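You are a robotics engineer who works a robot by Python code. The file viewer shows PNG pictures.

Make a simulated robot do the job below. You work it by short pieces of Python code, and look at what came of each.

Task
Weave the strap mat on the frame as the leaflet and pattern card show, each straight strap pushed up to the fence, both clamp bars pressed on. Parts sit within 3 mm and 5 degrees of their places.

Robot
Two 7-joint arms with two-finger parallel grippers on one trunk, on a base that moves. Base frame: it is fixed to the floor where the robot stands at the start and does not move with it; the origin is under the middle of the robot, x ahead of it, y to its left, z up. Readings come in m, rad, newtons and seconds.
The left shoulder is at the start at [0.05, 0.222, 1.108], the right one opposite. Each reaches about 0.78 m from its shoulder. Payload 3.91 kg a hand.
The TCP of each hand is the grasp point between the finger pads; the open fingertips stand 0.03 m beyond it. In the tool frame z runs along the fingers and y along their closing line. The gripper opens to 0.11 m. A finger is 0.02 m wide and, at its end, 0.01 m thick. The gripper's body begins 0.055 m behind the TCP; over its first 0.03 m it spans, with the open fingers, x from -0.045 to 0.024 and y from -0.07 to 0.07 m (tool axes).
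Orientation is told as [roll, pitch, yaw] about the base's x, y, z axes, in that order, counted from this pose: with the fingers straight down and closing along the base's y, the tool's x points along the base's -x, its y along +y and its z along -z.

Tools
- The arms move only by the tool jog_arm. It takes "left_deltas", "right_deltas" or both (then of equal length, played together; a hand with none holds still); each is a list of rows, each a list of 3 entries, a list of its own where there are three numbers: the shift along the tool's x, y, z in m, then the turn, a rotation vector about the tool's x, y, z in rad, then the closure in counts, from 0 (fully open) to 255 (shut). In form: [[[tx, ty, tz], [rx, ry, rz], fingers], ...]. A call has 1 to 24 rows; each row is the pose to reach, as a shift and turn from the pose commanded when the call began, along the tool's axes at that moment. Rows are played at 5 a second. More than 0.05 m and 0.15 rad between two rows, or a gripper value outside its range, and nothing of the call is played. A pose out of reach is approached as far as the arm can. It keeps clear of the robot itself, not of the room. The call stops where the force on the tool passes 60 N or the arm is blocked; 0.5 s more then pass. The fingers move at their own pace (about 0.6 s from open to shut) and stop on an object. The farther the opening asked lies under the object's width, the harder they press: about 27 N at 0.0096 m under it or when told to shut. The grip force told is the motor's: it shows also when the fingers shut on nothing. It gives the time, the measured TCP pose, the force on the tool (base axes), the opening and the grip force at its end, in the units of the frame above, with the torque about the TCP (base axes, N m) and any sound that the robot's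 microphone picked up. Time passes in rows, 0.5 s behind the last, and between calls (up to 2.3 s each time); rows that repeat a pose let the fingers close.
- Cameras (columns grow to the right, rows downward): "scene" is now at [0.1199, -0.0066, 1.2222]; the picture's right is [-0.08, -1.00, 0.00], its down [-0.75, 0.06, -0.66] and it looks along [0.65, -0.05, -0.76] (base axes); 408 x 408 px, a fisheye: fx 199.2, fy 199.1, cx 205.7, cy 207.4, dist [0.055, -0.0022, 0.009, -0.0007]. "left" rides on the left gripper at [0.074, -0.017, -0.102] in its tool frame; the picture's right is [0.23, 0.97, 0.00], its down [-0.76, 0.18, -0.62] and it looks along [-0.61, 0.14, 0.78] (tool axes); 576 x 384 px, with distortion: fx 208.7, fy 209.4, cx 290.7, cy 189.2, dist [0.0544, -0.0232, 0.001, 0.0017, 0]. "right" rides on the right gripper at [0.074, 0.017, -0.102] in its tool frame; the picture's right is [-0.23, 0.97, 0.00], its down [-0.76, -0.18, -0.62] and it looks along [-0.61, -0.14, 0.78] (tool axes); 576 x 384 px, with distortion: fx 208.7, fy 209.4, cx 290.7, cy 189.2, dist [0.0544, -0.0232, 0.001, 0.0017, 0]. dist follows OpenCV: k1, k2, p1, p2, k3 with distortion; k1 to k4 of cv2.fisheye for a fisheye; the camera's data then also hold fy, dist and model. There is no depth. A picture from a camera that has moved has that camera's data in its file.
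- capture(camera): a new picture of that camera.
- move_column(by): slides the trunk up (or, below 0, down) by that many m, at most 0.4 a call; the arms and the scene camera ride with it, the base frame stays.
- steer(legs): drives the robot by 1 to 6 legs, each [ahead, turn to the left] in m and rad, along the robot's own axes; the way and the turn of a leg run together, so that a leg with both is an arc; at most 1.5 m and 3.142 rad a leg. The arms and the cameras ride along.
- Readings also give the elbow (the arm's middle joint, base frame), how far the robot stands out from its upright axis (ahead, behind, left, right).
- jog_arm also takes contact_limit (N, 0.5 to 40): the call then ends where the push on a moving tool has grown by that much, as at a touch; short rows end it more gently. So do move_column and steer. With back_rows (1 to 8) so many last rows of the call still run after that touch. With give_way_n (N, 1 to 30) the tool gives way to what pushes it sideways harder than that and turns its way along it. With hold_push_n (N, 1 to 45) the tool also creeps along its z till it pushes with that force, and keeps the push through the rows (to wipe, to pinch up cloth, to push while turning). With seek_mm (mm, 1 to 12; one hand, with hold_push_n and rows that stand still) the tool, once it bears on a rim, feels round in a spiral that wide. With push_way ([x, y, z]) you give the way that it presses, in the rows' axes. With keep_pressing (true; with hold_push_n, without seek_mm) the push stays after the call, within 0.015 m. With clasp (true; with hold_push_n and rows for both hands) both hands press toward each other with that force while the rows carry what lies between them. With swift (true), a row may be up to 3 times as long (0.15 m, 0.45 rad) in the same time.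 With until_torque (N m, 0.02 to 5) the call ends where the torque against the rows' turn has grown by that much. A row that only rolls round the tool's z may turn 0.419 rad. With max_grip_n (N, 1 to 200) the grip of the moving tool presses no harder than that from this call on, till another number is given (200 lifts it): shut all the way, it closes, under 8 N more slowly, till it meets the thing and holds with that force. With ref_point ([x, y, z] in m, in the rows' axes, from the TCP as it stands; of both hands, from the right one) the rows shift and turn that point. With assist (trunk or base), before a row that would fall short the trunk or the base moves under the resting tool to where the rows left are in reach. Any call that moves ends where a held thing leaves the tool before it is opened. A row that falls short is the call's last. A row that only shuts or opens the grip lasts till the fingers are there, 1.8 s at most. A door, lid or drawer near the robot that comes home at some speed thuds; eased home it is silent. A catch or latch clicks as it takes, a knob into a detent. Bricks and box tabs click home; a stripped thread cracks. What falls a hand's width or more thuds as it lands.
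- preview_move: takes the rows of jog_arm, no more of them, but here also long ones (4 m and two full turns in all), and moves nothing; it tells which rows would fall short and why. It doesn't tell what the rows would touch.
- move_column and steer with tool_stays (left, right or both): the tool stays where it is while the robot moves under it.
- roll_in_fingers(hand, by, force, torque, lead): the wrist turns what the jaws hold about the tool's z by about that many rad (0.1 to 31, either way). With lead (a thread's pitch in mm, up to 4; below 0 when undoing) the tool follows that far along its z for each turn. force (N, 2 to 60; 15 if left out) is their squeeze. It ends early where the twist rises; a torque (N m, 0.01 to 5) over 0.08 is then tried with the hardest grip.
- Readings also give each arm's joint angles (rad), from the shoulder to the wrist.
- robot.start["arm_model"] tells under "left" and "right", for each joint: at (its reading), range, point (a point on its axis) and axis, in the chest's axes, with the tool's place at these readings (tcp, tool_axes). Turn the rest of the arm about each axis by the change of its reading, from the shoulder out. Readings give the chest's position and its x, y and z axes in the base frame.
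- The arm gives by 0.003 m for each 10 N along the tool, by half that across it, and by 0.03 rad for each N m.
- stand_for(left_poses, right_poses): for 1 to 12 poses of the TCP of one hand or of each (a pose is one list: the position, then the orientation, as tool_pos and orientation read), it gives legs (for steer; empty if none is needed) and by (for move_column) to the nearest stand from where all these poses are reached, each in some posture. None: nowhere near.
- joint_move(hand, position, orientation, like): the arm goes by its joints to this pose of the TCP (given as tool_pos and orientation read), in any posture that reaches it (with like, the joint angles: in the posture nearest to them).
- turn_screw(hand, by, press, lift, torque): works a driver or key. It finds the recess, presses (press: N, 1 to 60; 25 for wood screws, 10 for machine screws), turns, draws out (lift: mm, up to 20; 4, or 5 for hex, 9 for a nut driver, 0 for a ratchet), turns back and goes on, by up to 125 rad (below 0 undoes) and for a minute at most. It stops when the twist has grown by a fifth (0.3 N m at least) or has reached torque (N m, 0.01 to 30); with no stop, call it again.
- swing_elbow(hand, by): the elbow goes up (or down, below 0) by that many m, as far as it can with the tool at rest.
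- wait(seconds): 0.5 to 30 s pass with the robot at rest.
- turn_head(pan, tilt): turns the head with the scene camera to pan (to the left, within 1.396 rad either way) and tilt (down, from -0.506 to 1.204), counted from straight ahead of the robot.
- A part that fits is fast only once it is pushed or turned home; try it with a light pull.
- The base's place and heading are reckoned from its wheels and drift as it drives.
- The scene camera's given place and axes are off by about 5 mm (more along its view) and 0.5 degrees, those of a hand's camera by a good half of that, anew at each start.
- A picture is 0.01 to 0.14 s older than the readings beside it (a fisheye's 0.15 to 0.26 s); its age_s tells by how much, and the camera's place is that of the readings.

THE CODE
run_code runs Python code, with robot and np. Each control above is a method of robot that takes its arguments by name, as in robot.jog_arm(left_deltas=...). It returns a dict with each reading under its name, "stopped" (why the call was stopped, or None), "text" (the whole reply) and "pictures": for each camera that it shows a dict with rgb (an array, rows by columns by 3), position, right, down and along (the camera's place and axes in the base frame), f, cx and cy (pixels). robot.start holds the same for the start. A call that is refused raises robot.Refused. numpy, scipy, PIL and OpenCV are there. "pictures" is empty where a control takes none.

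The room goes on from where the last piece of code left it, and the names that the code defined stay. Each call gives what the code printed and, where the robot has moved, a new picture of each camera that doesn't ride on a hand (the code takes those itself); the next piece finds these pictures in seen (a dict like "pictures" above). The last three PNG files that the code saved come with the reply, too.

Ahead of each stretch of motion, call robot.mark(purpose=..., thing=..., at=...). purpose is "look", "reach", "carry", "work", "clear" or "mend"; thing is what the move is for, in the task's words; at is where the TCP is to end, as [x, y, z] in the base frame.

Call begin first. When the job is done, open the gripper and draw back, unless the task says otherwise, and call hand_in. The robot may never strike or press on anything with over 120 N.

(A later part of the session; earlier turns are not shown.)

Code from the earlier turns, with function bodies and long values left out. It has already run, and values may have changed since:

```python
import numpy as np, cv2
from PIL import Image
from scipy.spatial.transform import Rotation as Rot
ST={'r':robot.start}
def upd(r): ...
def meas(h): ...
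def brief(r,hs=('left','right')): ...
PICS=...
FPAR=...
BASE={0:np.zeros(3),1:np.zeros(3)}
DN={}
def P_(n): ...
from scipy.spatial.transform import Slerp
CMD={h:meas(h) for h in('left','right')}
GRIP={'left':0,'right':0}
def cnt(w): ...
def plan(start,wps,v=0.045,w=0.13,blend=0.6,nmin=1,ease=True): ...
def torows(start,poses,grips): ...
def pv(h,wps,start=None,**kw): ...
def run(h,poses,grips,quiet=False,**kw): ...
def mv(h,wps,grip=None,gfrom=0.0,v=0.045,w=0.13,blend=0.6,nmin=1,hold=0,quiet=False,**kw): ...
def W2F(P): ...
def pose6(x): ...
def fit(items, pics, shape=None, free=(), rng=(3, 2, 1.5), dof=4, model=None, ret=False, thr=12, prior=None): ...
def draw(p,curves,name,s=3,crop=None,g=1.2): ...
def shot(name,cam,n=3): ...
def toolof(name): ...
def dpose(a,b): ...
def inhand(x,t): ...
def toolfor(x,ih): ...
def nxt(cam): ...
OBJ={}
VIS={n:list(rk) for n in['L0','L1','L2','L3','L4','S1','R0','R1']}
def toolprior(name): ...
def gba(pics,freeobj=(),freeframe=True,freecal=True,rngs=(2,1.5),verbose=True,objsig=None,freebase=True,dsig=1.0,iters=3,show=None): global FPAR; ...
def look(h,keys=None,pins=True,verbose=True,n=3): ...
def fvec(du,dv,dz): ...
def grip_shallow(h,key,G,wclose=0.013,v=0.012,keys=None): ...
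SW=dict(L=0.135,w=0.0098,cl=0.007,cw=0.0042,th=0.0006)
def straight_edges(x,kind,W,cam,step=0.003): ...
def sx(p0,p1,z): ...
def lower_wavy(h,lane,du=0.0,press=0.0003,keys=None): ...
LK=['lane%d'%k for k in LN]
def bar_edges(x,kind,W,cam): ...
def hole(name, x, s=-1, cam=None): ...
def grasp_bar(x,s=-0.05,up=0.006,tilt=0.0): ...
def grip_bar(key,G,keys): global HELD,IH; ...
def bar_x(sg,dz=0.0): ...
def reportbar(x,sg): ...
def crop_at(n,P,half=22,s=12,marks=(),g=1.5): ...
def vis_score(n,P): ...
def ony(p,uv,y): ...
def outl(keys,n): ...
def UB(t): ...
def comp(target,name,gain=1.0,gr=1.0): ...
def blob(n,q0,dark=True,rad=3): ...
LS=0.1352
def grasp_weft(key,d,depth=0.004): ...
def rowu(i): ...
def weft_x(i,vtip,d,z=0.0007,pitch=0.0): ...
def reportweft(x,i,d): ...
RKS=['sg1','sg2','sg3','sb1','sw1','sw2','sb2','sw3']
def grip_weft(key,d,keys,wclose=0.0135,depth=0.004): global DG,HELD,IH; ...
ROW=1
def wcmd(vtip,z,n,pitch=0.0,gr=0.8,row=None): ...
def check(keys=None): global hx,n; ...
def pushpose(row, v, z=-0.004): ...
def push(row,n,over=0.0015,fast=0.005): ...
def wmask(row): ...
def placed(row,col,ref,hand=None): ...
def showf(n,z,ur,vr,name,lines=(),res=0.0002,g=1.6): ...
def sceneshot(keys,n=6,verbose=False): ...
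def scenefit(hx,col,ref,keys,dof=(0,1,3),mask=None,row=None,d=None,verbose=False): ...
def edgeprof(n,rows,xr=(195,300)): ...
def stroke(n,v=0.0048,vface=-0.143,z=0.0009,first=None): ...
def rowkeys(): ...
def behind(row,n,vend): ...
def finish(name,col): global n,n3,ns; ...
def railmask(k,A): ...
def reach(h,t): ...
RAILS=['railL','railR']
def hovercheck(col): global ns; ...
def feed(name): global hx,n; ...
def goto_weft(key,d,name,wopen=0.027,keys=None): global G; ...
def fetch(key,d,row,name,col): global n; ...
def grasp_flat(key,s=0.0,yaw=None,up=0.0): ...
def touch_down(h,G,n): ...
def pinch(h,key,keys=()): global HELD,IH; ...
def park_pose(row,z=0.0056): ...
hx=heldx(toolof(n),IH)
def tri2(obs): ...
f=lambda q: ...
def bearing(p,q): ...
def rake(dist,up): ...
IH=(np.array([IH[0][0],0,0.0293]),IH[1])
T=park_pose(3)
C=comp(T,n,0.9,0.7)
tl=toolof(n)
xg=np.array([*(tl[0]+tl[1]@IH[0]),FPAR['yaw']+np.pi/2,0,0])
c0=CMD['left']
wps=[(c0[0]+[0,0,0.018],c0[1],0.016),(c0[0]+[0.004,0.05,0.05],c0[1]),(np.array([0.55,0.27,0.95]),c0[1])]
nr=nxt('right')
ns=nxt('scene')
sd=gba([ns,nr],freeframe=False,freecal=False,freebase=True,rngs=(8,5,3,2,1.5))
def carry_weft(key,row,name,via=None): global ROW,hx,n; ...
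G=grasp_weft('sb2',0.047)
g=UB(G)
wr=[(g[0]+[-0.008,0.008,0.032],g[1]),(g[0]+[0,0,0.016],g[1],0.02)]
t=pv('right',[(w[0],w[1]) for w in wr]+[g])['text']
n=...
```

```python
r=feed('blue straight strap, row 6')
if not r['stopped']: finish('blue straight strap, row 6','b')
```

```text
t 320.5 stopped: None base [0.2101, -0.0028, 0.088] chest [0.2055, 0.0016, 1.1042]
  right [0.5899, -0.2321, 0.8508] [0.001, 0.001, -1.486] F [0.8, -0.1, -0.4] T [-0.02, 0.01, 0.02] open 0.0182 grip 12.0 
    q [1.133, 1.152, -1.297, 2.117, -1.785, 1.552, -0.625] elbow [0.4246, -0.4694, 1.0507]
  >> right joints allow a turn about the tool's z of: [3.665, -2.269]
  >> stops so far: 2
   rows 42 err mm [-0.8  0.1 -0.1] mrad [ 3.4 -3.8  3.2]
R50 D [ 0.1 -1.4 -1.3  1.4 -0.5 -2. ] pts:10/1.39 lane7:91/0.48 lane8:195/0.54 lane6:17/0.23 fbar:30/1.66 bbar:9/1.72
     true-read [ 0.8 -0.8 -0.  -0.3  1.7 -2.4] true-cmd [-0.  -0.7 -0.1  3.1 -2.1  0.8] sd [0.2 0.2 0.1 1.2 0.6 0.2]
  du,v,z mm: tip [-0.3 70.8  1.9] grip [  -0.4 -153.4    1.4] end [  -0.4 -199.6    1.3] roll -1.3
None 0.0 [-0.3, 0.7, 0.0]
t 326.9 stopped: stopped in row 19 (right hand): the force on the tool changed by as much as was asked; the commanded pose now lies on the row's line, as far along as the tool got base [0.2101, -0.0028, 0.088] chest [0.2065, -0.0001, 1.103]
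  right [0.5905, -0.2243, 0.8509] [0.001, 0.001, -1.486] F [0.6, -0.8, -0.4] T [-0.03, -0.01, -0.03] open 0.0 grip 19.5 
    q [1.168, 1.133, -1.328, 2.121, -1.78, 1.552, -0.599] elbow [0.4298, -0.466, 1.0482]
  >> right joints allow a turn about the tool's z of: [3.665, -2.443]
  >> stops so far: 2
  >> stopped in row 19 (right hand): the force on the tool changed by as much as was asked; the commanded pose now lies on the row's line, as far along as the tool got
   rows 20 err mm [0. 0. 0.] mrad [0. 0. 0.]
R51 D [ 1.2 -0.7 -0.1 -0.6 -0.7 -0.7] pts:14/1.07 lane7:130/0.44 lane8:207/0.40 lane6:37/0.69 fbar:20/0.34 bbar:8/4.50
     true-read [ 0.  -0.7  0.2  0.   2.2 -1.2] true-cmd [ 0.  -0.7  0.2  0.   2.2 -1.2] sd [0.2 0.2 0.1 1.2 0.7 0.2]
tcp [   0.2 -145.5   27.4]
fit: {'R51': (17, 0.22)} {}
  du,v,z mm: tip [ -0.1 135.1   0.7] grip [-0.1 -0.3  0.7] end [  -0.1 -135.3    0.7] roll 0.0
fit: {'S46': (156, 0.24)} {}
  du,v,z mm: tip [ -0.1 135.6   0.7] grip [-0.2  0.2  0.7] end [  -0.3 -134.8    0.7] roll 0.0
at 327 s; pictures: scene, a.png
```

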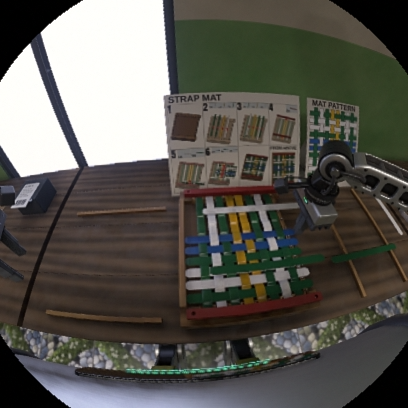

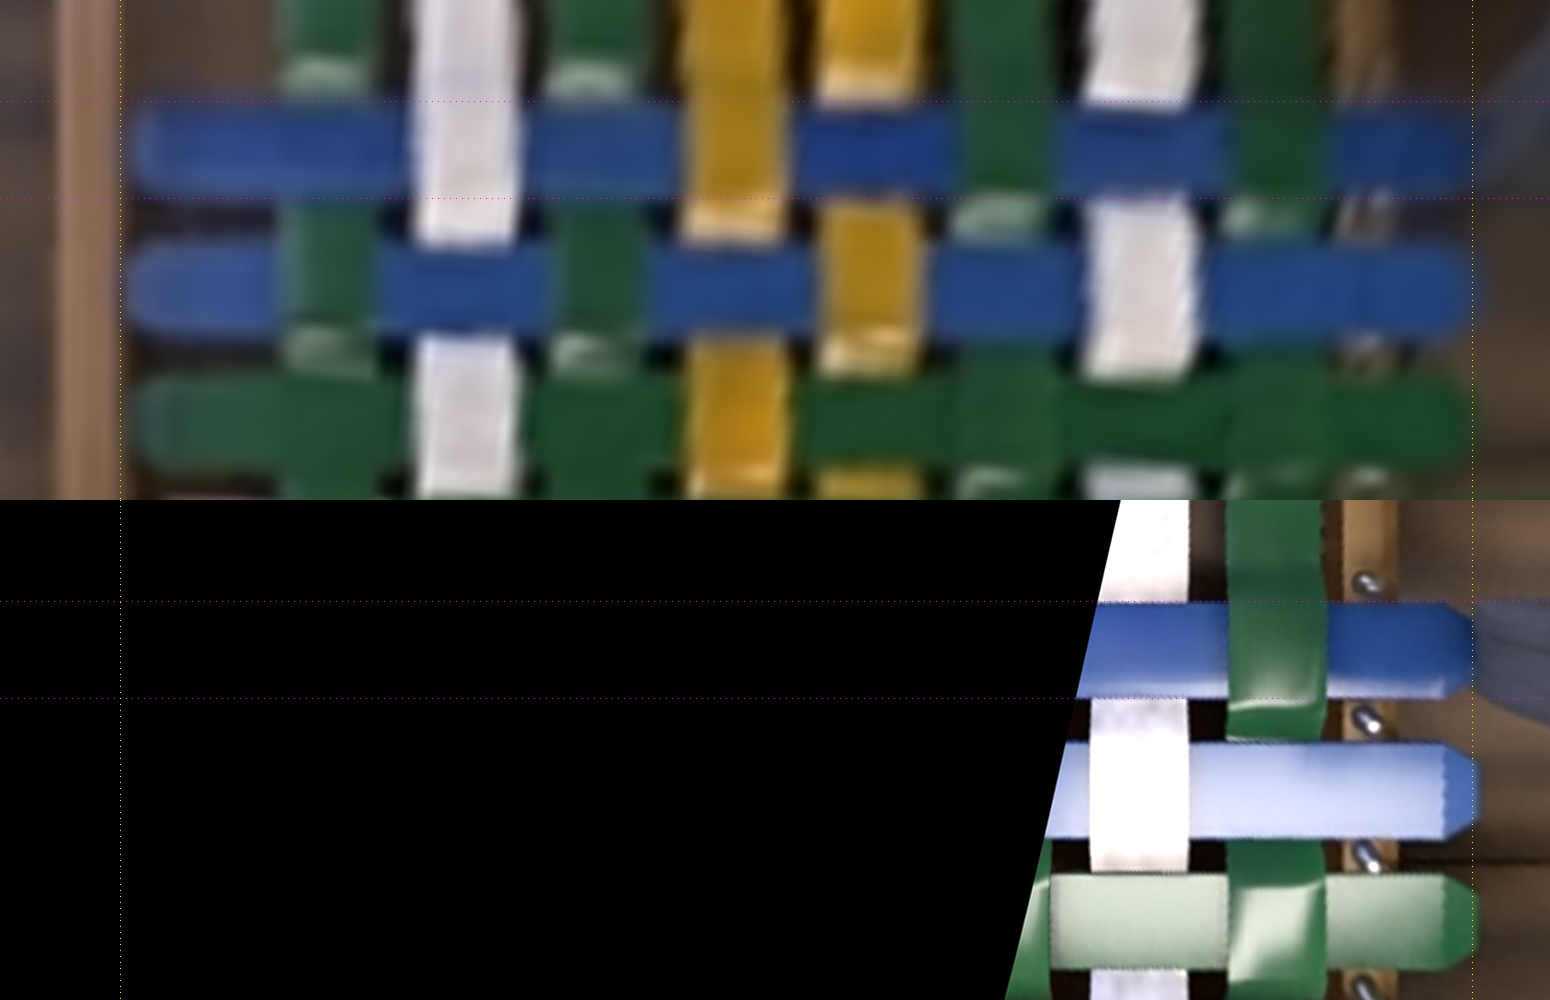

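```python
endmask=lambda k,A: W2F(A)[:,1]<-0.137
def refit_parked(key,pics):
    x=OBJ[key][0]
    X,_=fit({'h':[x,'s',OBJ[key][2],lambda k,A: (W2F(A)[:,1]<-0.138)|((W2F(A)[:,1]<-0.119)&(key=='pw'))]},pics,shape=SW,dof=[0,1,2],model=straight_edges,rng=(5,3,1.5),prior=[0.003,0.003,0.0005,0.02,0.01,0.01])
    print(key,np.round(W2F(x[:3])*1000,1),'->',np.round(W2F(X['h'][:3])*1000,1)); OBJ[key][0]=X['h']
refit_parked('pg',['R50','R51']); refit_parked('pw',['R50','R51'])
def goto_parked(key,name,d=0.025):
    global G,n
    G=grasp_weft(key,d); g=UB(G); c0=CMD['right']; top=g[0]+[0,0,0.016]
    m=c0[0]+0.25*(top-c0[0]); m=m+fvec(0,-0.008,0); m[2]=top[2]+0.004
    wr=[(c0[0]+fvec(0,-0.010,0.003),c0[1],0.012),(m,g[1],0.02),(top+[0,0,0.003],g[1],0.03),(top,g[1],0.01)]
    t=robot.preview_move(right_deltas=torows(c0,[(w[0],w[1]) for w in wr]+[g],[255]*5))['text']
    if 'every row' not in t: print(t); return
    robot.mark(purpose='reach',thing=name,at=list(map(float,g[0])))
    poses=plan(c0,wr,blend=0.45); r=run('right',poses+[poses[-1]],[255.0]*2+[cnt(0.028)]*(len(poses)-1))
    n=look('right',rowkeys()+['railL']); print('aim',dpose(toolof(n),G))
    refit_parked(key,[n]); G=grasp_weft(key,d); e=dpose(toolof(n),G); print('aim',e)
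    draw(P_(n),outl([key],n),'a.png',2,None,1.2); return e
e=goto_parked('pg','green straight strap, row 7')
```

```text
fit: {'R50': (49, 0.25), 'R51': (49, 0.24)} {}
pg [-67.3 -49.8   5.2] -> [-69.2 -50.8   4.3]
fit: {'R50': (61, 0.25), 'R51': (61, 0.24)} {}
pw [ 95.3 -48.3   5.3] -> [ 94.9 -47.8   4.8]
t 328.6 stopped: None base [0.2101, -0.0028, 0.088] chest [0.2065, 0.0, 1.103]
  right [0.5081, -0.2475, 0.8693] [-0.002, -0.002, -1.493] F [-0.6, 0.5, 0.2] T [0.0, 0.0, 0.04] open 0.028 grip 0.0 
    q [1.126, 1.389, -1.299, 2.442, -1.747, 1.524, -0.515] elbow [0.3687, -0.5002, 1.0772]
  >> right joints allow a turn about the tool's z of: [3.491, -2.443]
  >> stops so far: 2
   rows 7 err mm [-0.9 -0.7 -0.6] mrad [-2.1  1.8  1.3]
R52 D [ 1.5  0.3 -0.2 -0.4  0.8 -1.7] pts:10/1.76 sg3:13/0.19 lane7:36/0.39 lane8:97/0.69 fbar:67/0.59 railL:45/0.22
     true-read [ 0.4  0.  -0.6  3.9  0.8 -3.1] true-cmd [-0.5 -0.6 -1.2  1.8  2.7 -1.8] sd [0.2 0.1 0.1 0.9 0.7 0.3]
aim [-0.5 -0.6 14.8  1.8  2.7 -1.8]
fit: {'R52': (35, 0.2)} {}
pg [-69.2 -50.8   4.3] -> [-68.1 -51.2   3.6]
aim [-1.6 -0.4 15.4  1.8  2.7 -1.8]
at 329 s; pictures: scene, a.png
```

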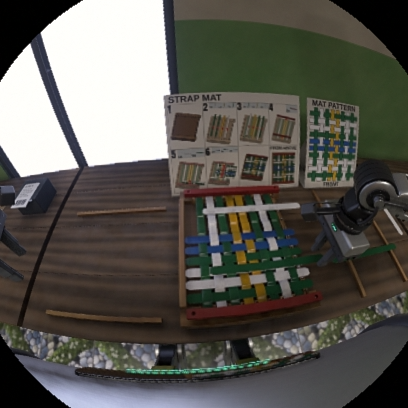

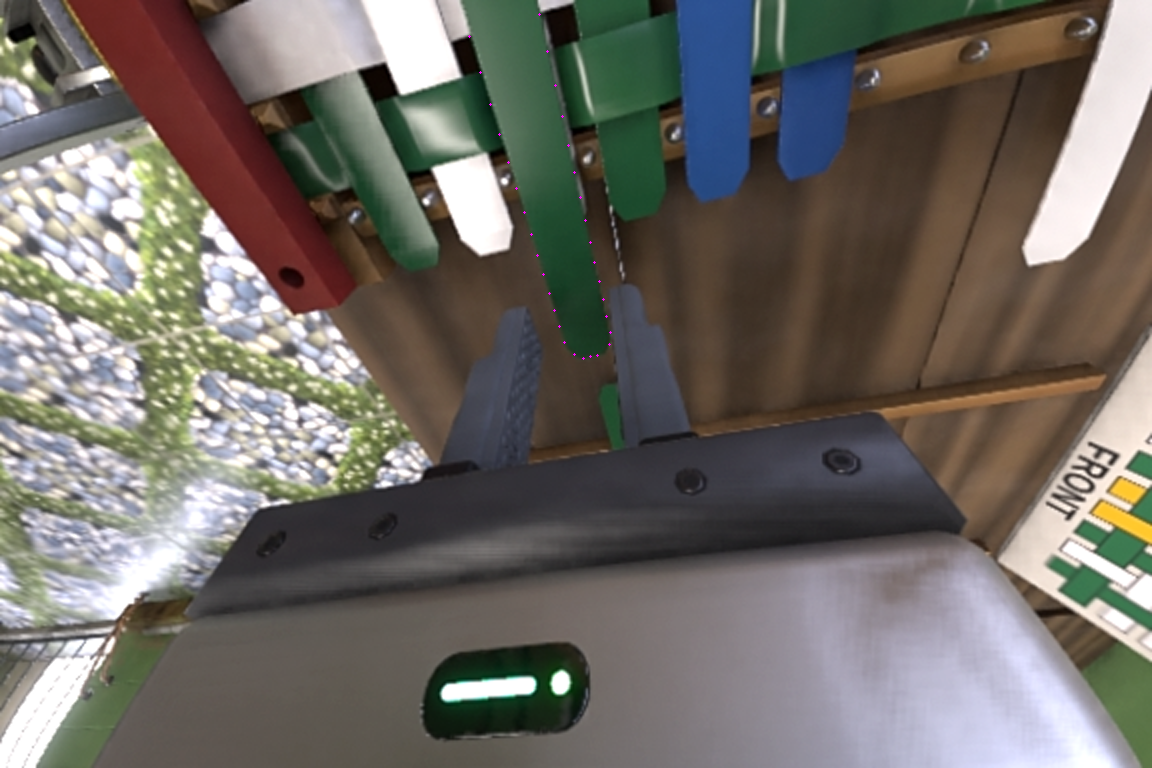

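```python
x=OBJ['pg'][0].copy(); x[2]=FPAR['z']+0.0049
X,_=fit({'h':[x,'s','g',lambda k,A: W2F(A)[:,1]<-0.138]},[n],shape=SW,dof=[0,1],model=straight_edges,rng=(3,1.5)); OBJ['pg'][0]=X['h']; print(W2F(X['h'][:3]))
def carry_parked(row,name):
    global ROW,n,hx
    ROW=row
    H=toolfor(weft_x(ROW,-0.123,DG,z=0.0045),IH); hh=UB(H); c0=CMD['right']
    a=c0[0]+fvec(0,-0.004,0.012); b=hh[0]+fvec(0,0.004,0.012)
    wps=[(a,c0[1],0.010),(b,hh[1],0.04),(hh[0],hh[1],0.008)]
    E=UB(toolfor(weft_x(ROW,-0.153+2*LS-DG,DG),IH)); P=UB(pushpose(ROW,-0.132))
    t=robot.preview_move(right_deltas=torows(c0,[(w[0],w[1]) for w in wps]+[E,P],[GRIP['right']]*(len(wps)+2)))['text']
    if 'every row' not in t: print(t); return
    robot.mark(purpose='carry',thing=name,at=list(map(float,hh[0])))
    r=mv('right',wps,hold=2,blend=0.45)
    check(RKS+RAILS); return n
n=grip_weft('pg',0.025,rowkeys()+['railL'])
if abs(ST['r']['right_opening']-0.018)<0.001:
    n=carry_parked(7,'green straight strap, row 7'); hovercheck('g')
```

```text
fit: {'R52': (33, 0.16)} {}
[-0.0679 -0.0503  0.0049]
t 330.1 stopped: None base [0.2101, -0.0028, 0.088] chest [0.2065, 0.0, 1.103]
  right [0.5113, -0.246, 0.8551] [-0.001, -0.004, -1.496] F [-0.1, -0.4, 0.6] T [-0.02, 0.04, -0.02] open 0.0183 grip 11.4 
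    q [1.096, 1.367, -1.321, 2.423, -1.796, 1.504, -0.508] elbow [0.3732, -0.499, 1.0699]
  >> right joints allow a turn about the tool's z of: [3.491, -2.443]
  >> stops so far: 2
   rows 5 err mm [ 0.5 -0.5 -0.7] mrad [-2.8  2.6 -2.9]
R53 D [ 1.6 -0.2 -1.8  1.3  1.7 -2.2] lane7:44/0.51 lane8:101/0.49 fbar:67/0.75 railL:43/0.20 held:56/0.41
     true-read [ 0.1  0.3  0.2  1.6  2.3 -0.8] true-cmd [ 0.6 -0.2 -0.5 -1.2  4.8 -3.8] sd [0.2 0.1 0.1 0.9 0.7 0.2]
held [ 0.503  -0.1351  0.8286  1.6545 -0.     -0.    ] frame [-67.2 -50.3   4.9] [1574.6   -0.    -0. ] sd [0.2 0.2 0.1 1.7 0.2 0.2]
moved [ 0.7  0.  -0.   3.8 -0.  -0. ]
in hand [ 0.1099 -0.0006  0.0266] [-0.0031 -0.0022  0.0063] aim [ 1.1  0.5  0.8 -2.4  2.9 -2.5] d 0.025340877214673818
t 332.6 stopped: None base [0.2101, -0.0028, 0.088] chest [0.2065, 0.0, 1.103]
  right [0.6325, -0.4435, 0.8545] [-0.009, -0.005, -1.503] F [0.2, 0.0, 0.0] T [-0.02, 0.01, 0.01] open 0.0183 grip 11.4 
    q [1.091, 1.44, -1.223, 1.642, -1.644, 1.456, -1.356] elbow [0.3573, -0.5011, 1.0795]
  >> right joints allow a turn about the tool's z of: [4.363, -1.571]
  >> stops so far: 2
   rows 12 err mm [-1.8  1.3 -0.5] mrad [-3.2  5.7 -2.4]
R54 D [ 0.7  0.  -1.8 -1.2 -0.9  0.6] sg3:146/0.20 railL:115/0.26
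     true-read [ 1.  -1.3  0.6 -1.  -1.2  1.2] true-cmd [-0.8  0.   0.1 -4.2  4.5 -1.2] sd [0.3 0.2 0.4 0.8 1.2 0.3]
  du,v,z mm: tip [  -0.6 -123.     3.7] grip [  -0.9 -368.1    4.6] end [  -1.  -393.4    4.7] roll 4.8
fit: {'S47': (109, 0.17)} {}
  du,v,z mm: tip [   0.2 -124.1    3.7] grip [  -2.7 -369.1    4.6] end [  -3.  -394.5    4.7] roll 4.8
at 333 s; pictures: scene, b.png
```

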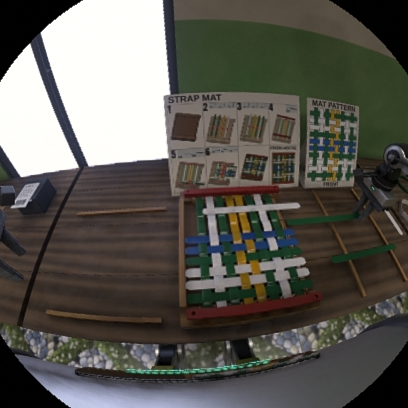

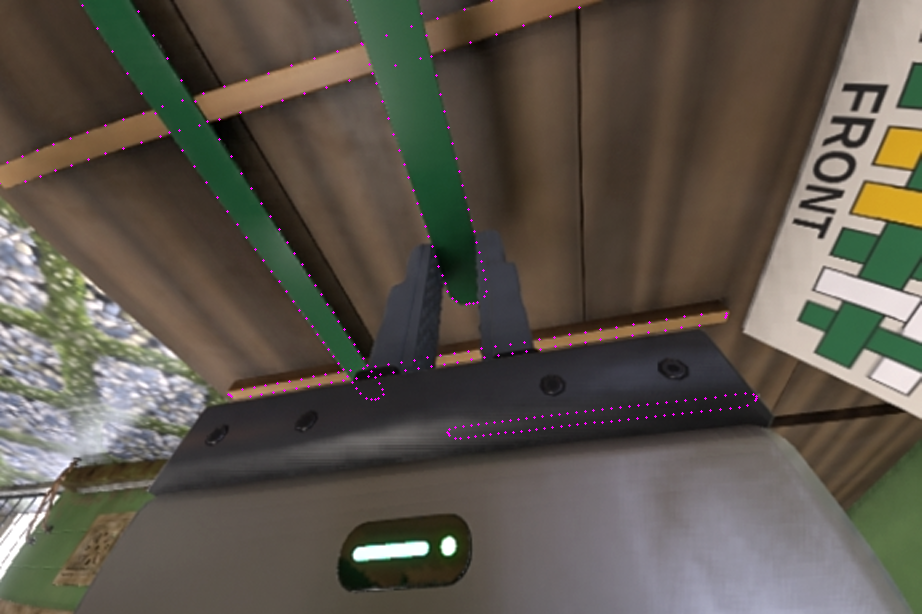

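```python
def refresh_IH(col):
    global IH,hx
    X,_=fit({'h':[hx,'s',col]},[n],shape=SW,dof=[0,3],model=straight_edges,rng=(2,1.5),prior=[0.002,0.002,0.002,0.01,0.02,0.01]); reportweft(X['h'],ROW,DG)
    return X['h']
xh=refresh_IH('g')
c,R=pose6(xh); tipu=W2F(c+R@[LS,0,0])[0]-rowu(ROW)
if abs(tipu)<0.003:
    IH=inhand(xh,toolof(n)); hx=xh
    r=feed('green straight strap, row 7')
    if not r['stopped']: finish('green straight strap, row 7','g')
```

```text
fit: {'R54': (63, 0.33)} {}
  du,v,z mm: tip [  -0.1 -123.     3.7] grip [  -1.  -368.1    4.6] end [  -1.1 -393.4    4.7] roll 4.8
t 342.6 stopped: None base [0.2101, -0.0028, 0.088] chest [0.2065, 0.0001, 1.1027]
  right [0.6191, -0.2284, 0.8501] [-0.009, -0.005, -1.503] F [-0.2, -0.3, -0.3] T [-0.05, 0.03, 0.01] open 0.0183 grip 11.7 
    q [1.168, 1.082, -1.299, 2.0, -1.773, 1.578, -0.658] elbow [0.445, -0.4555, 1.0454]
  >> right joints allow a turn about the tool's z of: [3.665, -2.269]
  >> stops so far: 2
   rows 47 err mm [ 0.4  2.  -1.5] mrad [-5.7  8.4 -5.6]
R55 D [ 1.1 -0.9 -0.5 -0.9  3.8 -1.9] pts:8/1.71 lane7:121/0.51 lane8:168/0.56 lane6:14/0.56 fbar:11/0.23 bbar:23/1.37
     true-read [-1.  -2.   1.1 -0.5  2.9 -1.8] true-cmd [-0.7 -0.  -0.3 -6.2 11.3 -7.3] sd [0.2 0.2 0.1 1.2 0.7 0.2]
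  du,v,z mm: tip [ 1.5 91.9  0. ] grip [  -0.1 -153.2    0.8] end [  -0.3 -178.5    0.8] roll 8.9
None 0.0001 [-0.1, -0.2, -0.5]
t 348.2 stopped: stopped in row 15 (right hand): the force on the tool changed by as much as was asked; the commanded pose now lies on the row's line, as far along as the tool got base [0.2101, -0.0028, 0.088] chest [0.2065, 0.0, 1.103]
  right [0.6188, -0.2224, 0.8484] [-0.009, -0.005, -1.503] F [0.1, -0.8, 0.0] T [-0.02, -0.01, -0.02] open 0.0001 grip 18.9 
    q [1.185, 1.065, -1.328, 2.002, -1.775, 1.567, -0.635] elbow [0.4489, -0.4548, 1.0448]
  >> right joints allow a turn about the tool's z of: [3.665, -2.269]
  >> stops so far: 2
  >> stopped in row 15 (right hand): the force on the tool changed by as much as was asked; the commanded pose now lies on the row's line, as far along as the tool got
   rows 16 err mm [0. 0. 0.] mrad [0. 0. 0.]
R56 D [ 1.   0.5  0.  -0.2  1.4 -1.1] pts:10/2.73 lane7:142/0.43 lane8:184/0.64 lane6:27/0.38 fbar:11/0.62 bbar:29/1.58
     true-read [-1.4 -0.5  0.6  1.   2.4 -1. ] true-cmd [-1.4 -0.5  0.6  1.   2.4 -1. ] sd [0.2 0.2 0.1 1.2 0.7 0.2]
tcp [   0.1 -145.5   25.3]
fit: {'R56': (16, 0.47)} {}
  du,v,z mm: tip [ -0.3 136.    0.7] grip [-0.3  0.6  0.7] end [  -0.3 -134.4    0.7] roll 0.0
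fit: {'S48': (143, 0.28)} {}
  du,v,z mm: tip [  0.9 135.5   0.7] grip [0.1 0.1 0.7] end [  -0.8 -134.9    0.7] roll 0.0
at 348 s; pictures: scene, a.png
```

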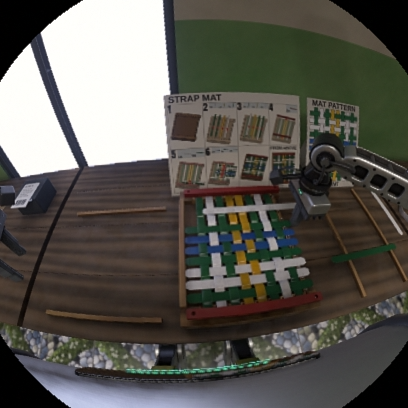

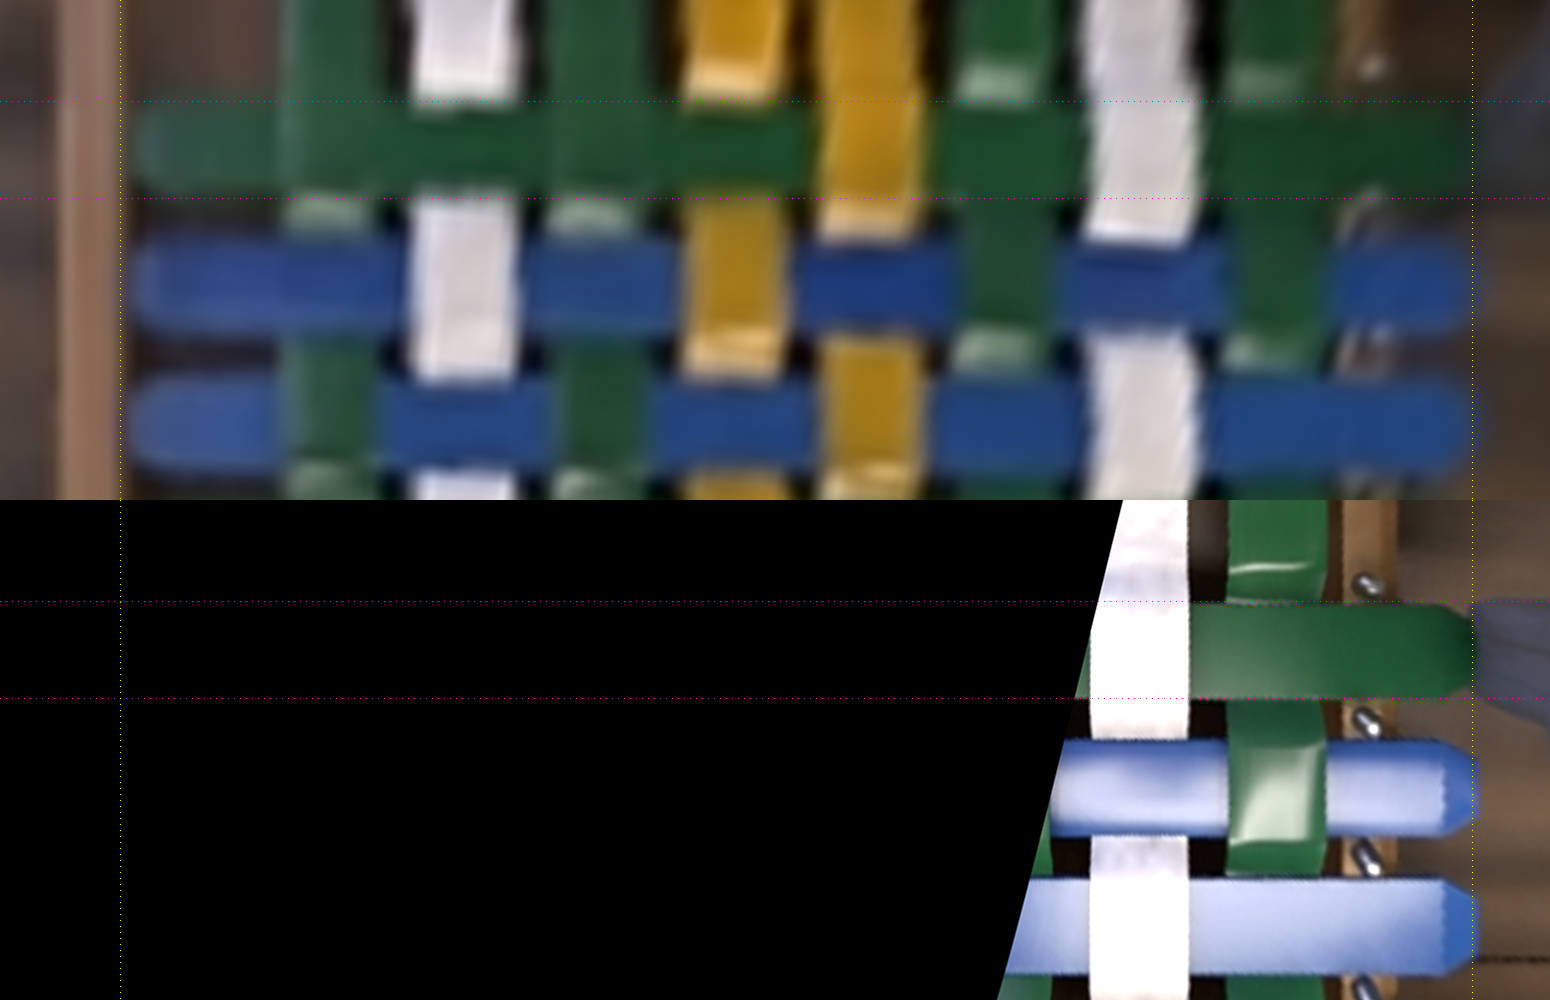

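```python
OBJ['pw'][0][2]=FPAR['z']+0.0049
def refit_parked(key,pics):
    x=OBJ[key][0]
    X,_=fit({'h':[x,'s',OBJ[key][2],lambda k,A: (W2F(A)[:,1]<-0.119)]},pics,shape=SW,dof=[0,1],model=straight_edges,rng=(5,3,1.5),prior=[0.003,0.003,0.0005,0.02,0.01,0.01])
    print(key,np.round(W2F(x[:3])*1000,1),'->',np.round(W2F(X['h'][:3])*1000,1)); OBJ[key][0]=X['h']
refit_parked('pw',['R55','R56','R52'])
G=grasp_weft('pw',0.023); g=UB(G); c0=CMD['right']; top=g[0]+[0,0,0.016]
m=c0[0]+fvec(0.003,-0.013,0); m[2]=top[2]+0.003
wr=[(c0[0]+fvec(0,-0.010,0.003),c0[1],0.012),(m,g[1],0.018),(top+[0,0,0.003],g[1],0.025),(top,g[1],0.01)]
t=pv('right',[(w[0],w[1]) for w in wr]+[g])['text']
if 'every row' in t:
    robot.mark(purpose='reach',thing='white straight strap, row 8',at=list(map(float,g[0])))
    poses=plan(c0,wr,blend=0.4); print(np.round(W2F(np.array([p_[0] for p_ in poses]))*1000))
    r=run('right',poses+[poses[-1]],[255.0]*3+[cnt(0.028)]*(len(poses)-2))
    n=look('right',rowkeys()+['railL']); refit_parked('pw',[n]); G=grasp_weft('pw',0.023); e=dpose(toolof(n),G); print('aim',e)
    draw(P_(n),outl(['pw','bbar'],n),'a.png',2,None,1.2)
```

```text
fit: {'R55': (61, 0.14), 'R56': (61, 0.14), 'R52': (52, 0.49)} {}
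pw [ 94.9 -47.8   4.9] -> [ 94.5 -47.6   4.9]
every row is in reach
[[  41. -152.   27.]
 [  43. -158.   36.]
 [  49. -160.   48.]
 [  68. -161.   50.]
 [  87. -161.   49.]
 [  94. -161.   47.]]
t 349.8 stopped: None base [0.2101, -0.0028, 0.088] chest [0.2064, 0.0, 1.103]
  right [0.6711, -0.2325, 0.8711] [0.006, 0.003, -1.499] F [-0.5, -0.3, -0.4] T [-0.02, -0.01, -0.01] open 0.028 grip 0.2 
    q [1.248, 0.99, -1.288, 1.794, -1.742, 1.613, -0.78] elbow [0.4702, -0.438, 1.0509]
  >> right joints allow a turn about the tool's z of: [3.84, -2.094]
  >> stops so far: 2
   rows 7 err mm [-1.   0.5  0.5] mrad [ 3.4 -5.8 -4.5]
R57 D [ 0.3 -0.6  0.3  2.5 -0.4 -0.4] pts:4/2.56 sg3:28/0.69 lane7:115/0.45 lane8:155/0.37 lane6:12/0.41 bbar:30/0.54
     true-read [-0.5 -0.7  0.2  2.9  0.5  0.4] true-cmd [-1.5 -0.1  0.7  6.3 -5.2 -4.2] sd [0.2 0.2 0.1 1.  1.1 0.2]
fit: {'R57': (48, 0.08)} {}
pw [ 94.5 -47.6   4.9] -> [ 94.7 -47.7   4.9]
aim [-1.7 -0.1 16.7  6.4 -5.2 -4.2]
at 350 s; pictures: scene, a.png
```

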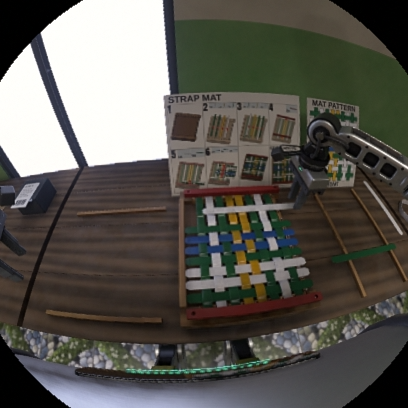

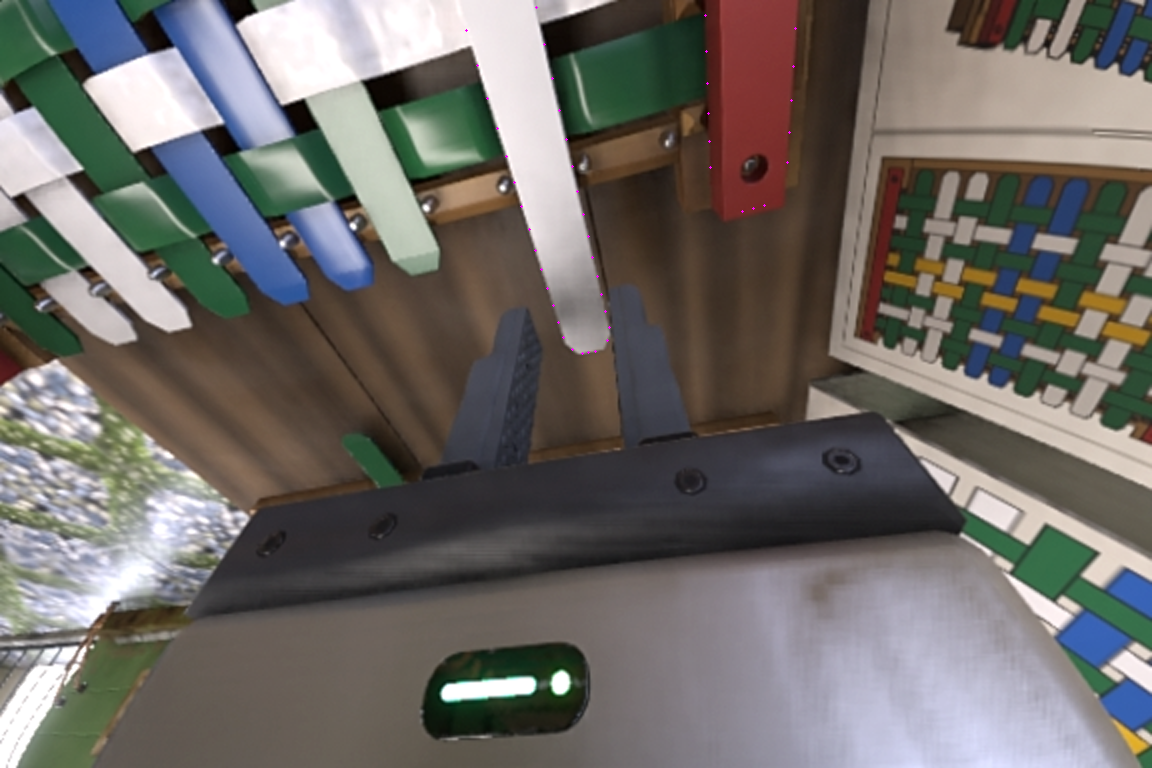

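```python
n=grip_weft('pw',0.023,rowkeys()+['railL'])
if abs(ST['r']['right_opening']-0.018)<0.001:
    n=carry_parked(8,'white straight strap, row 8'); hovercheck('w'); xh=refresh_IH('w')
```

```text
t 351.3 stopped: None base [0.2101, -0.0028, 0.088] chest [0.2065, 0.0, 1.103]
  right [0.6743, -0.2327, 0.8547] [-0.004, -0.005, -1.49] F [-0.1, -0.9, 0.3] T [-0.01, 0.01, 0.02] open 0.0183 grip 11.1 
    q [1.222, 0.972, -1.306, 1.766, -1.766, 1.588, -0.799] elbow [0.4693, -0.4343, 1.0428]
  >> right joints allow a turn about the tool's z of: [3.84, -2.094]
  >> stops so far: 2
   rows 5 err mm [0.5 0.3 0.9] mrad [-0.9 -0.   1.5]
R58 D [ 0.1 -0.5 -0.4  2.9 -0.3 -1.1] sg3:18/0.74 lane7:89/0.32 lane8:136/0.38 lane6:7/0.65 bbar:30/0.66 held:62/0.20
     true-read [-1.5 -0.6 -0.4  1.8 -0.3  0.3] true-cmd [-1.  -0.3  0.5  0.9 -0.3  1.8] sd [0.2 0.1 0.1 1.  1.  0.3]
held [ 0.664  -0.1195  0.8285  1.6532 -0.     -0.    ] frame [ 94.5 -47.6   4.9] [1573.2   -0.    -0. ] sd [0.1 0.2 0.1 1.6 0.2 0.2]
moved [-0.1  0.  -0.   2.5 -0.  -0. ]
in hand [0.1125 0.0001 0.0254] [-0.0036 -0.0033 -0.0022] aim [ 0.5 -0.2 -0.3 -3.5  3.3  4.8] d 0.02268315763789791
t 353.6 stopped: None base [0.2101, -0.0028, 0.088] chest [0.2065, 0.0, 1.103]
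  right [0.6608, -0.4434, 0.8548] [-0.004, -0.005, -1.49] F [0.5, 0.3, 0.1] T [0.01, 0.02, 0.0] open 0.0183 grip 11.4 
    q [1.143, 1.349, -1.243, 1.524, -1.663, 1.48, -1.403] elbow [0.3819, -0.4941, 1.0743]
  >> right joints allow a turn about the tool's z of: [4.363, -1.571]
  >> stops so far: 2
   rows 11 err mm [-0.9  1.9  0.9] mrad [-1.8  0.3  2.1]
R59 D [ 1.2  0.3 -0.5 -1.5 -1.5 -0.4] sg3:164/0.21 railL:108/0.23
     true-read [ 1.  -1.5 -0.4 -1.2 -0.4  2.8] true-cmd [ 0.1  0.5  0.5 -2.9 -0.1  4.9] sd [0.3 0.1 0.4 0.7 1.2 0.3]
  du,v,z mm: tip [  -1.1 -122.6    4.3] grip [   0.1 -370.3    5. ] end [   0.2 -393.     5.1] roll 0.1
fit: {'S49': (111, 0.09)} {}
  du,v,z mm: tip [  -1.3 -123.2    4.3] grip [  -0.5 -370.9    5. ] end [  -0.4 -393.6    5.1] roll 0.1
fit: {'R59': (63, 0.18)} {}
  du,v,z mm: tip [  -1.2 -122.6    4.3] grip [   0.1 -370.3    5. ] end [   0.2 -393.     5.1] roll 0.1
at 354 s; pictures: scene, b.png
```

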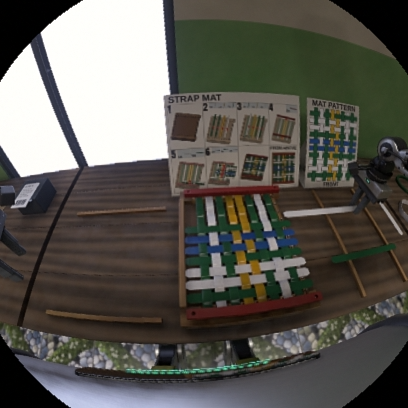

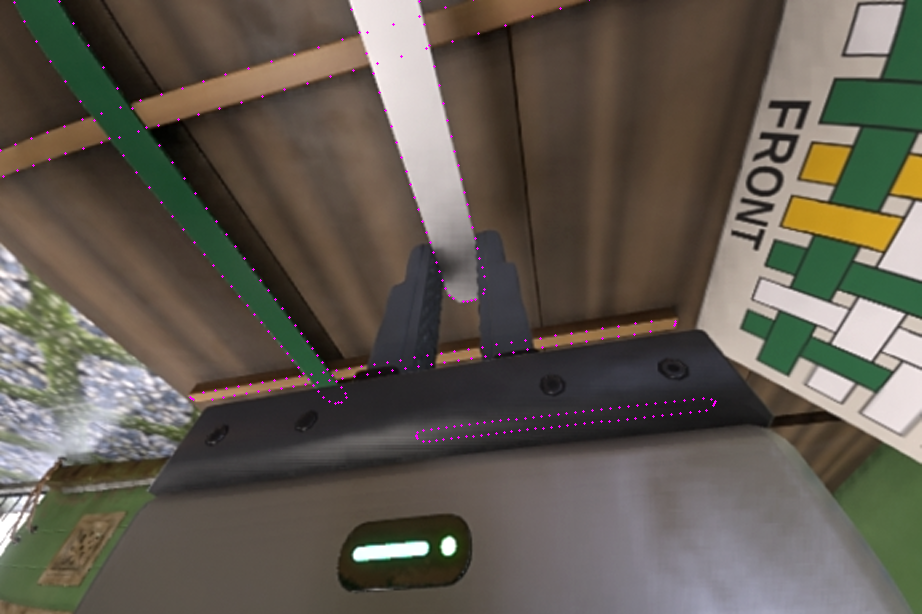

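```python
r=feed('white straight strap, row 8')
if not r['stopped']: finish('white straight strap, row 8','w')
```

```text
t 355.5 stopped: stopped in row 7 (right hand): the force on the tool changed by as much as was asked; the commanded pose now lies on the row's line, as far along as the tool got base [0.2101, -0.0028, 0.088] chest [0.2065, 0.0, 1.103]
  right [0.6599, -0.4249, 0.8506] [-0.002, 0.002, -1.489] F [0.3, -0.8, -0.9] T [-0.07, 0.0, -0.07] open 0.0183 grip 11.8 
    q [1.129, 1.34, -1.241, 1.574, -1.667, 1.471, -1.342] elbow [0.3809, -0.4945, 1.0692]
  >> right joints allow a turn about the tool's z of: [4.363, -1.571]
  >> stops so far: 2
  >> stopped in row 7 (right hand): the force on the tool changed by as much as was asked; the commanded pose now lies on the row's line, as far along as the tool got
   rows 47 err mm [0. 0. 0.] mrad [0. 0. 0.]
R60 D [ 1.3  0.  -0.7 -0.8  0.8  1.2] sg3:167/0.21 railL:159/0.29
     true-read [ 0.1 -1.2 -0.4 -0.8  1.6 -0.8] true-cmd [ 0.1 -1.2 -0.4 -0.8  1.6 -0.8] sd [0.3 0.1 0.1 0.7 1.  0.2]
  du,v,z mm: tip [  -0.8 -103.6    1.9] grip [  -0.3 -351.3    0.8] end [  -0.2 -374.     0.7] roll 0.1
at 355 s; pictures: scene
```

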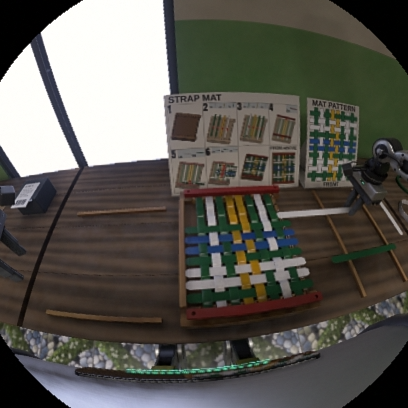

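```python
ns,xs=scenefit(hx,'w',None,LK+['bbar','railL','sg3'],mask=lambda k,A: W2F(A)[:,1]>-0.25,verbose=True)
a=showf(ns,0.0012,(0.02,0.12),(-0.2,-0.03),None,[rowu(8)-0.0097,rowu(8)+0.0097],res=0.00015,g=1.3)
Image.fromarray(a).save('a.png')
X,_=fit({'h':[hx,'s','w']},[n],shape=SW,dof=[0,1,3],model=straight_edges,rng=(3,1.5),prior=[0.002,0.003,0.002,0.01,0.02,0.01]); reportweft(X['h'],ROW,DG)
Image.fromarray(np.clip(np.hstack([cv2.resize(PICS[k][0]['rgbf'][0:200,210:320],None,fx=5,fy=5,interpolation=cv2.INTER_CUBIC) for k in('R58','R59','R60')]),0,255).astype(np.uint8)).save('b.png')
```

```text
S50 D [ 0.3  0.8 -2.2 -2.7 -0.6 -0.4] lane1:196/0.30 lane3:170/0.31 lane5:298/0.13 lane7:293/0.13 lane8:211/0.27 lane6:184/0.32 lane4:278/0.27 lane2:277/0.19 bbar:219/0.22 railL:191/0.35 sg3:234/0.05
fit: {'S50': (125, 0.11)} {}
  du,v,z mm: tip [  -0.2 -104.8    1.9] grip [  -0.3 -352.5    0.8] end [  -0.3 -375.2    0.7] roll 0.1
fit: {'R60': (63, 0.12)} {}
  du,v,z mm: tip [  -1.4 -103.4    1.9] grip [  -0.3 -351.1    0.8] end [  -0.2 -373.8    0.7] roll 0.1
at 355 s; pictures: a.png, b.png
```

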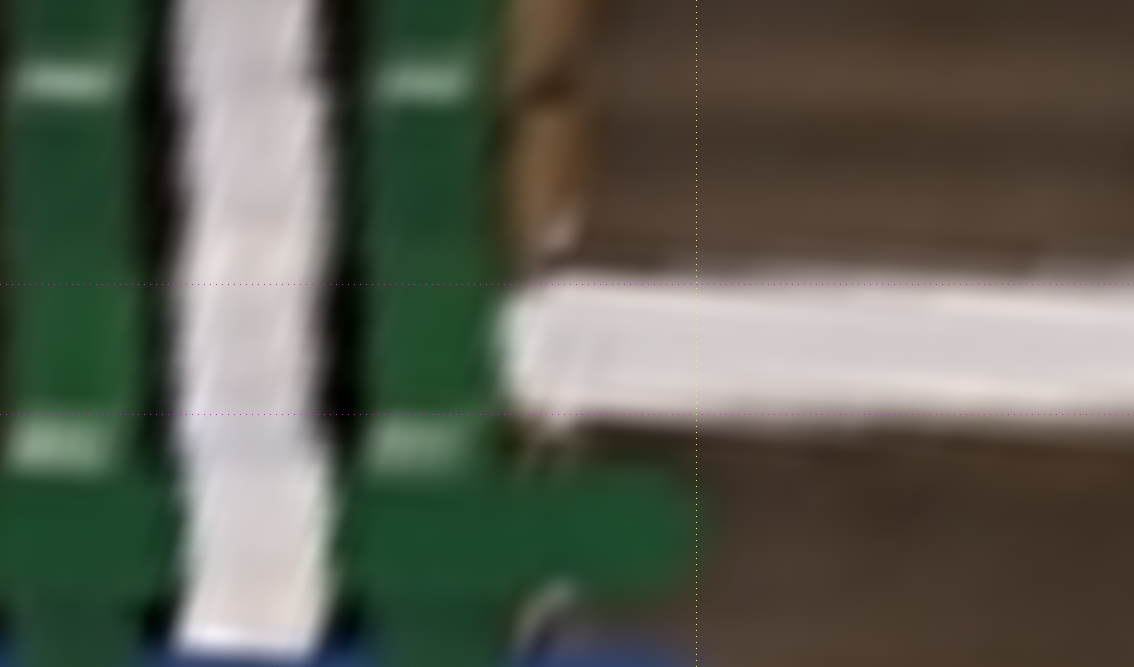

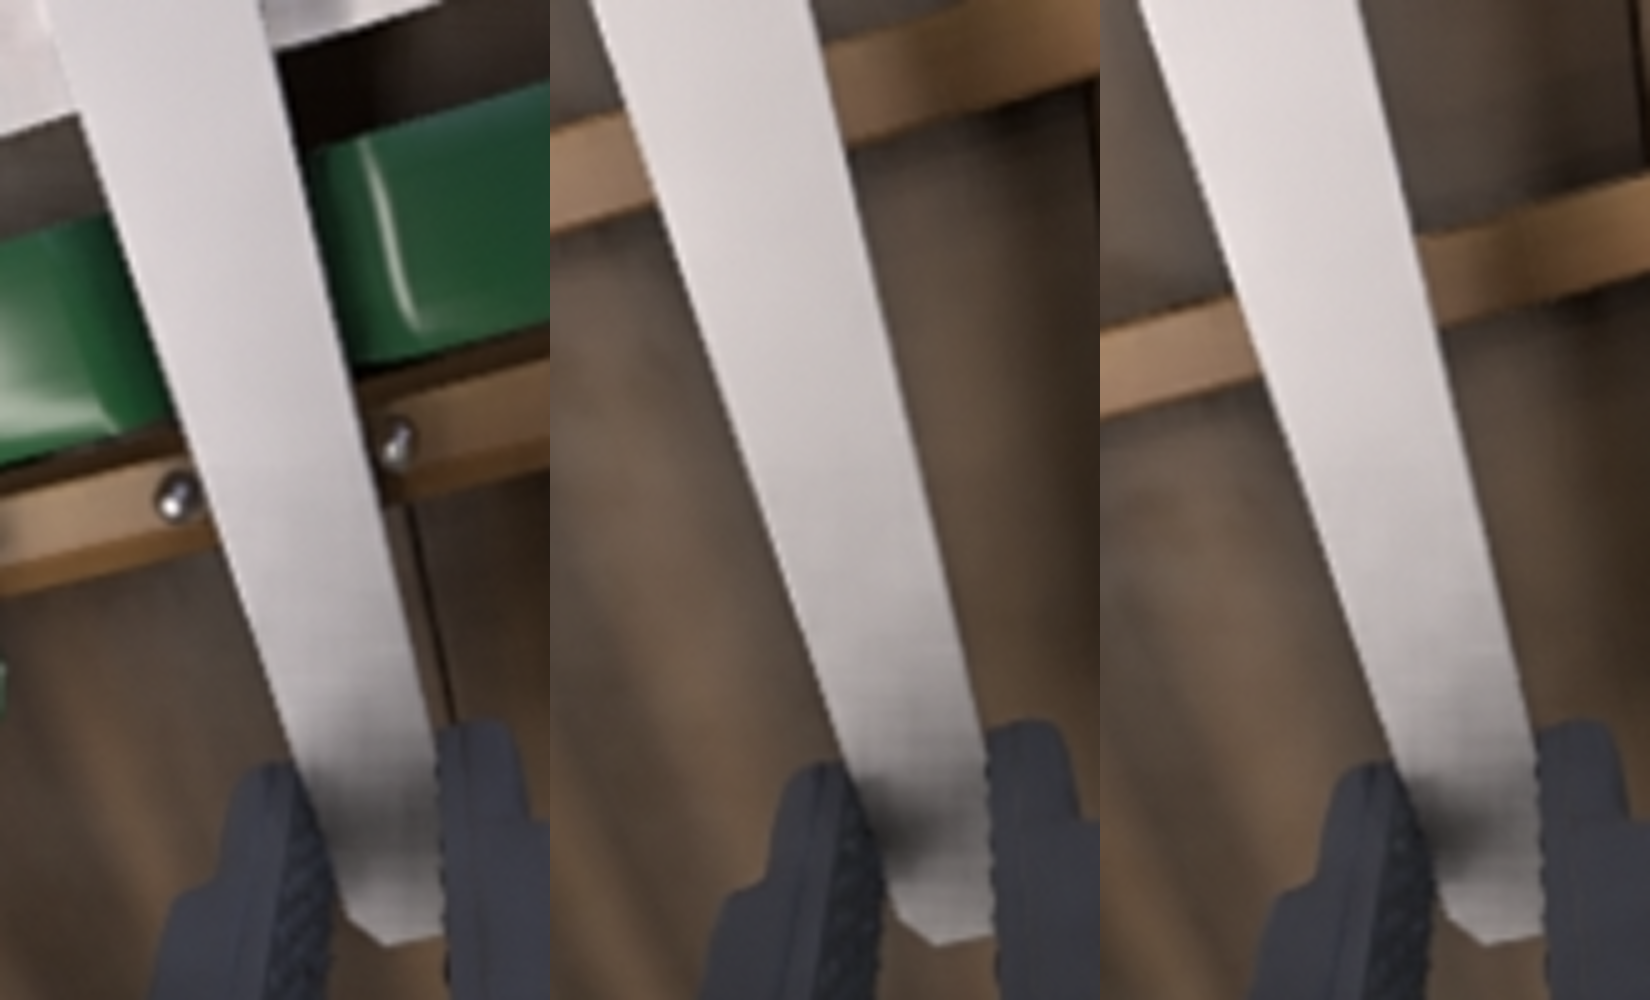

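```python
A=wcmd(-0.109,0.0010,n,pitch=0.004,gr=1.0); print(dpose(A,CMD['right']))
robot.mark(purpose='mend',thing='white straight strap, row 8',at=list(map(float,A[0])))
c0=CMD['right']; a0=(c0[0]+fvec(0,-0.003,0),c0[1])
r=run('right',[a0,A,A,A],[GRIP['right']]*4)
check(RKS+RAILS)
```

```text
[ 0.7 -5.1  0.2 -8.5 -0.7 -2.3]
t 356.3 stopped: None base [0.2101, -0.0028, 0.088] chest [0.2065, 0.0, 1.103]
  right [0.6605, -0.4304, 0.851] [-0.004, -0.004, -1.5] F [-0.3, -0.3, -0.2] T [-0.03, 0.0, 0.01] open 0.0183 grip 11.3 
    q [1.129, 1.34, -1.241, 1.562, -1.674, 1.473, -1.346] elbow [0.3809, -0.4945, 1.0692]
  >> right joints allow a turn about the tool's z of: [4.363, -1.571]
  >> stops so far: 2
   rows 4 err mm [-0.1 -0.4  0.2] mrad [ 2.4  2.2 -8.7]
R61 D [ 2.1  0.3 -1.7 -0.2 -0.4  1.9] sg3:166/0.19 railL:147/0.42
     true-read [ 0.3 -0.6 -0.2 -2.7 -1.1  3. ] true-cmd [ 0.3 -1.   0.  -0.3  1.1 -5.7] sd [0.3 0.1 0.3 0.7 1.2 0.3]
  du,v,z mm: tip [   1.4 -108.7    0.5] grip [   0.2 -356.5    1.4] end [   0.1 -379.1    1.5] roll -0.5
at 356 s; pictures: scene
```

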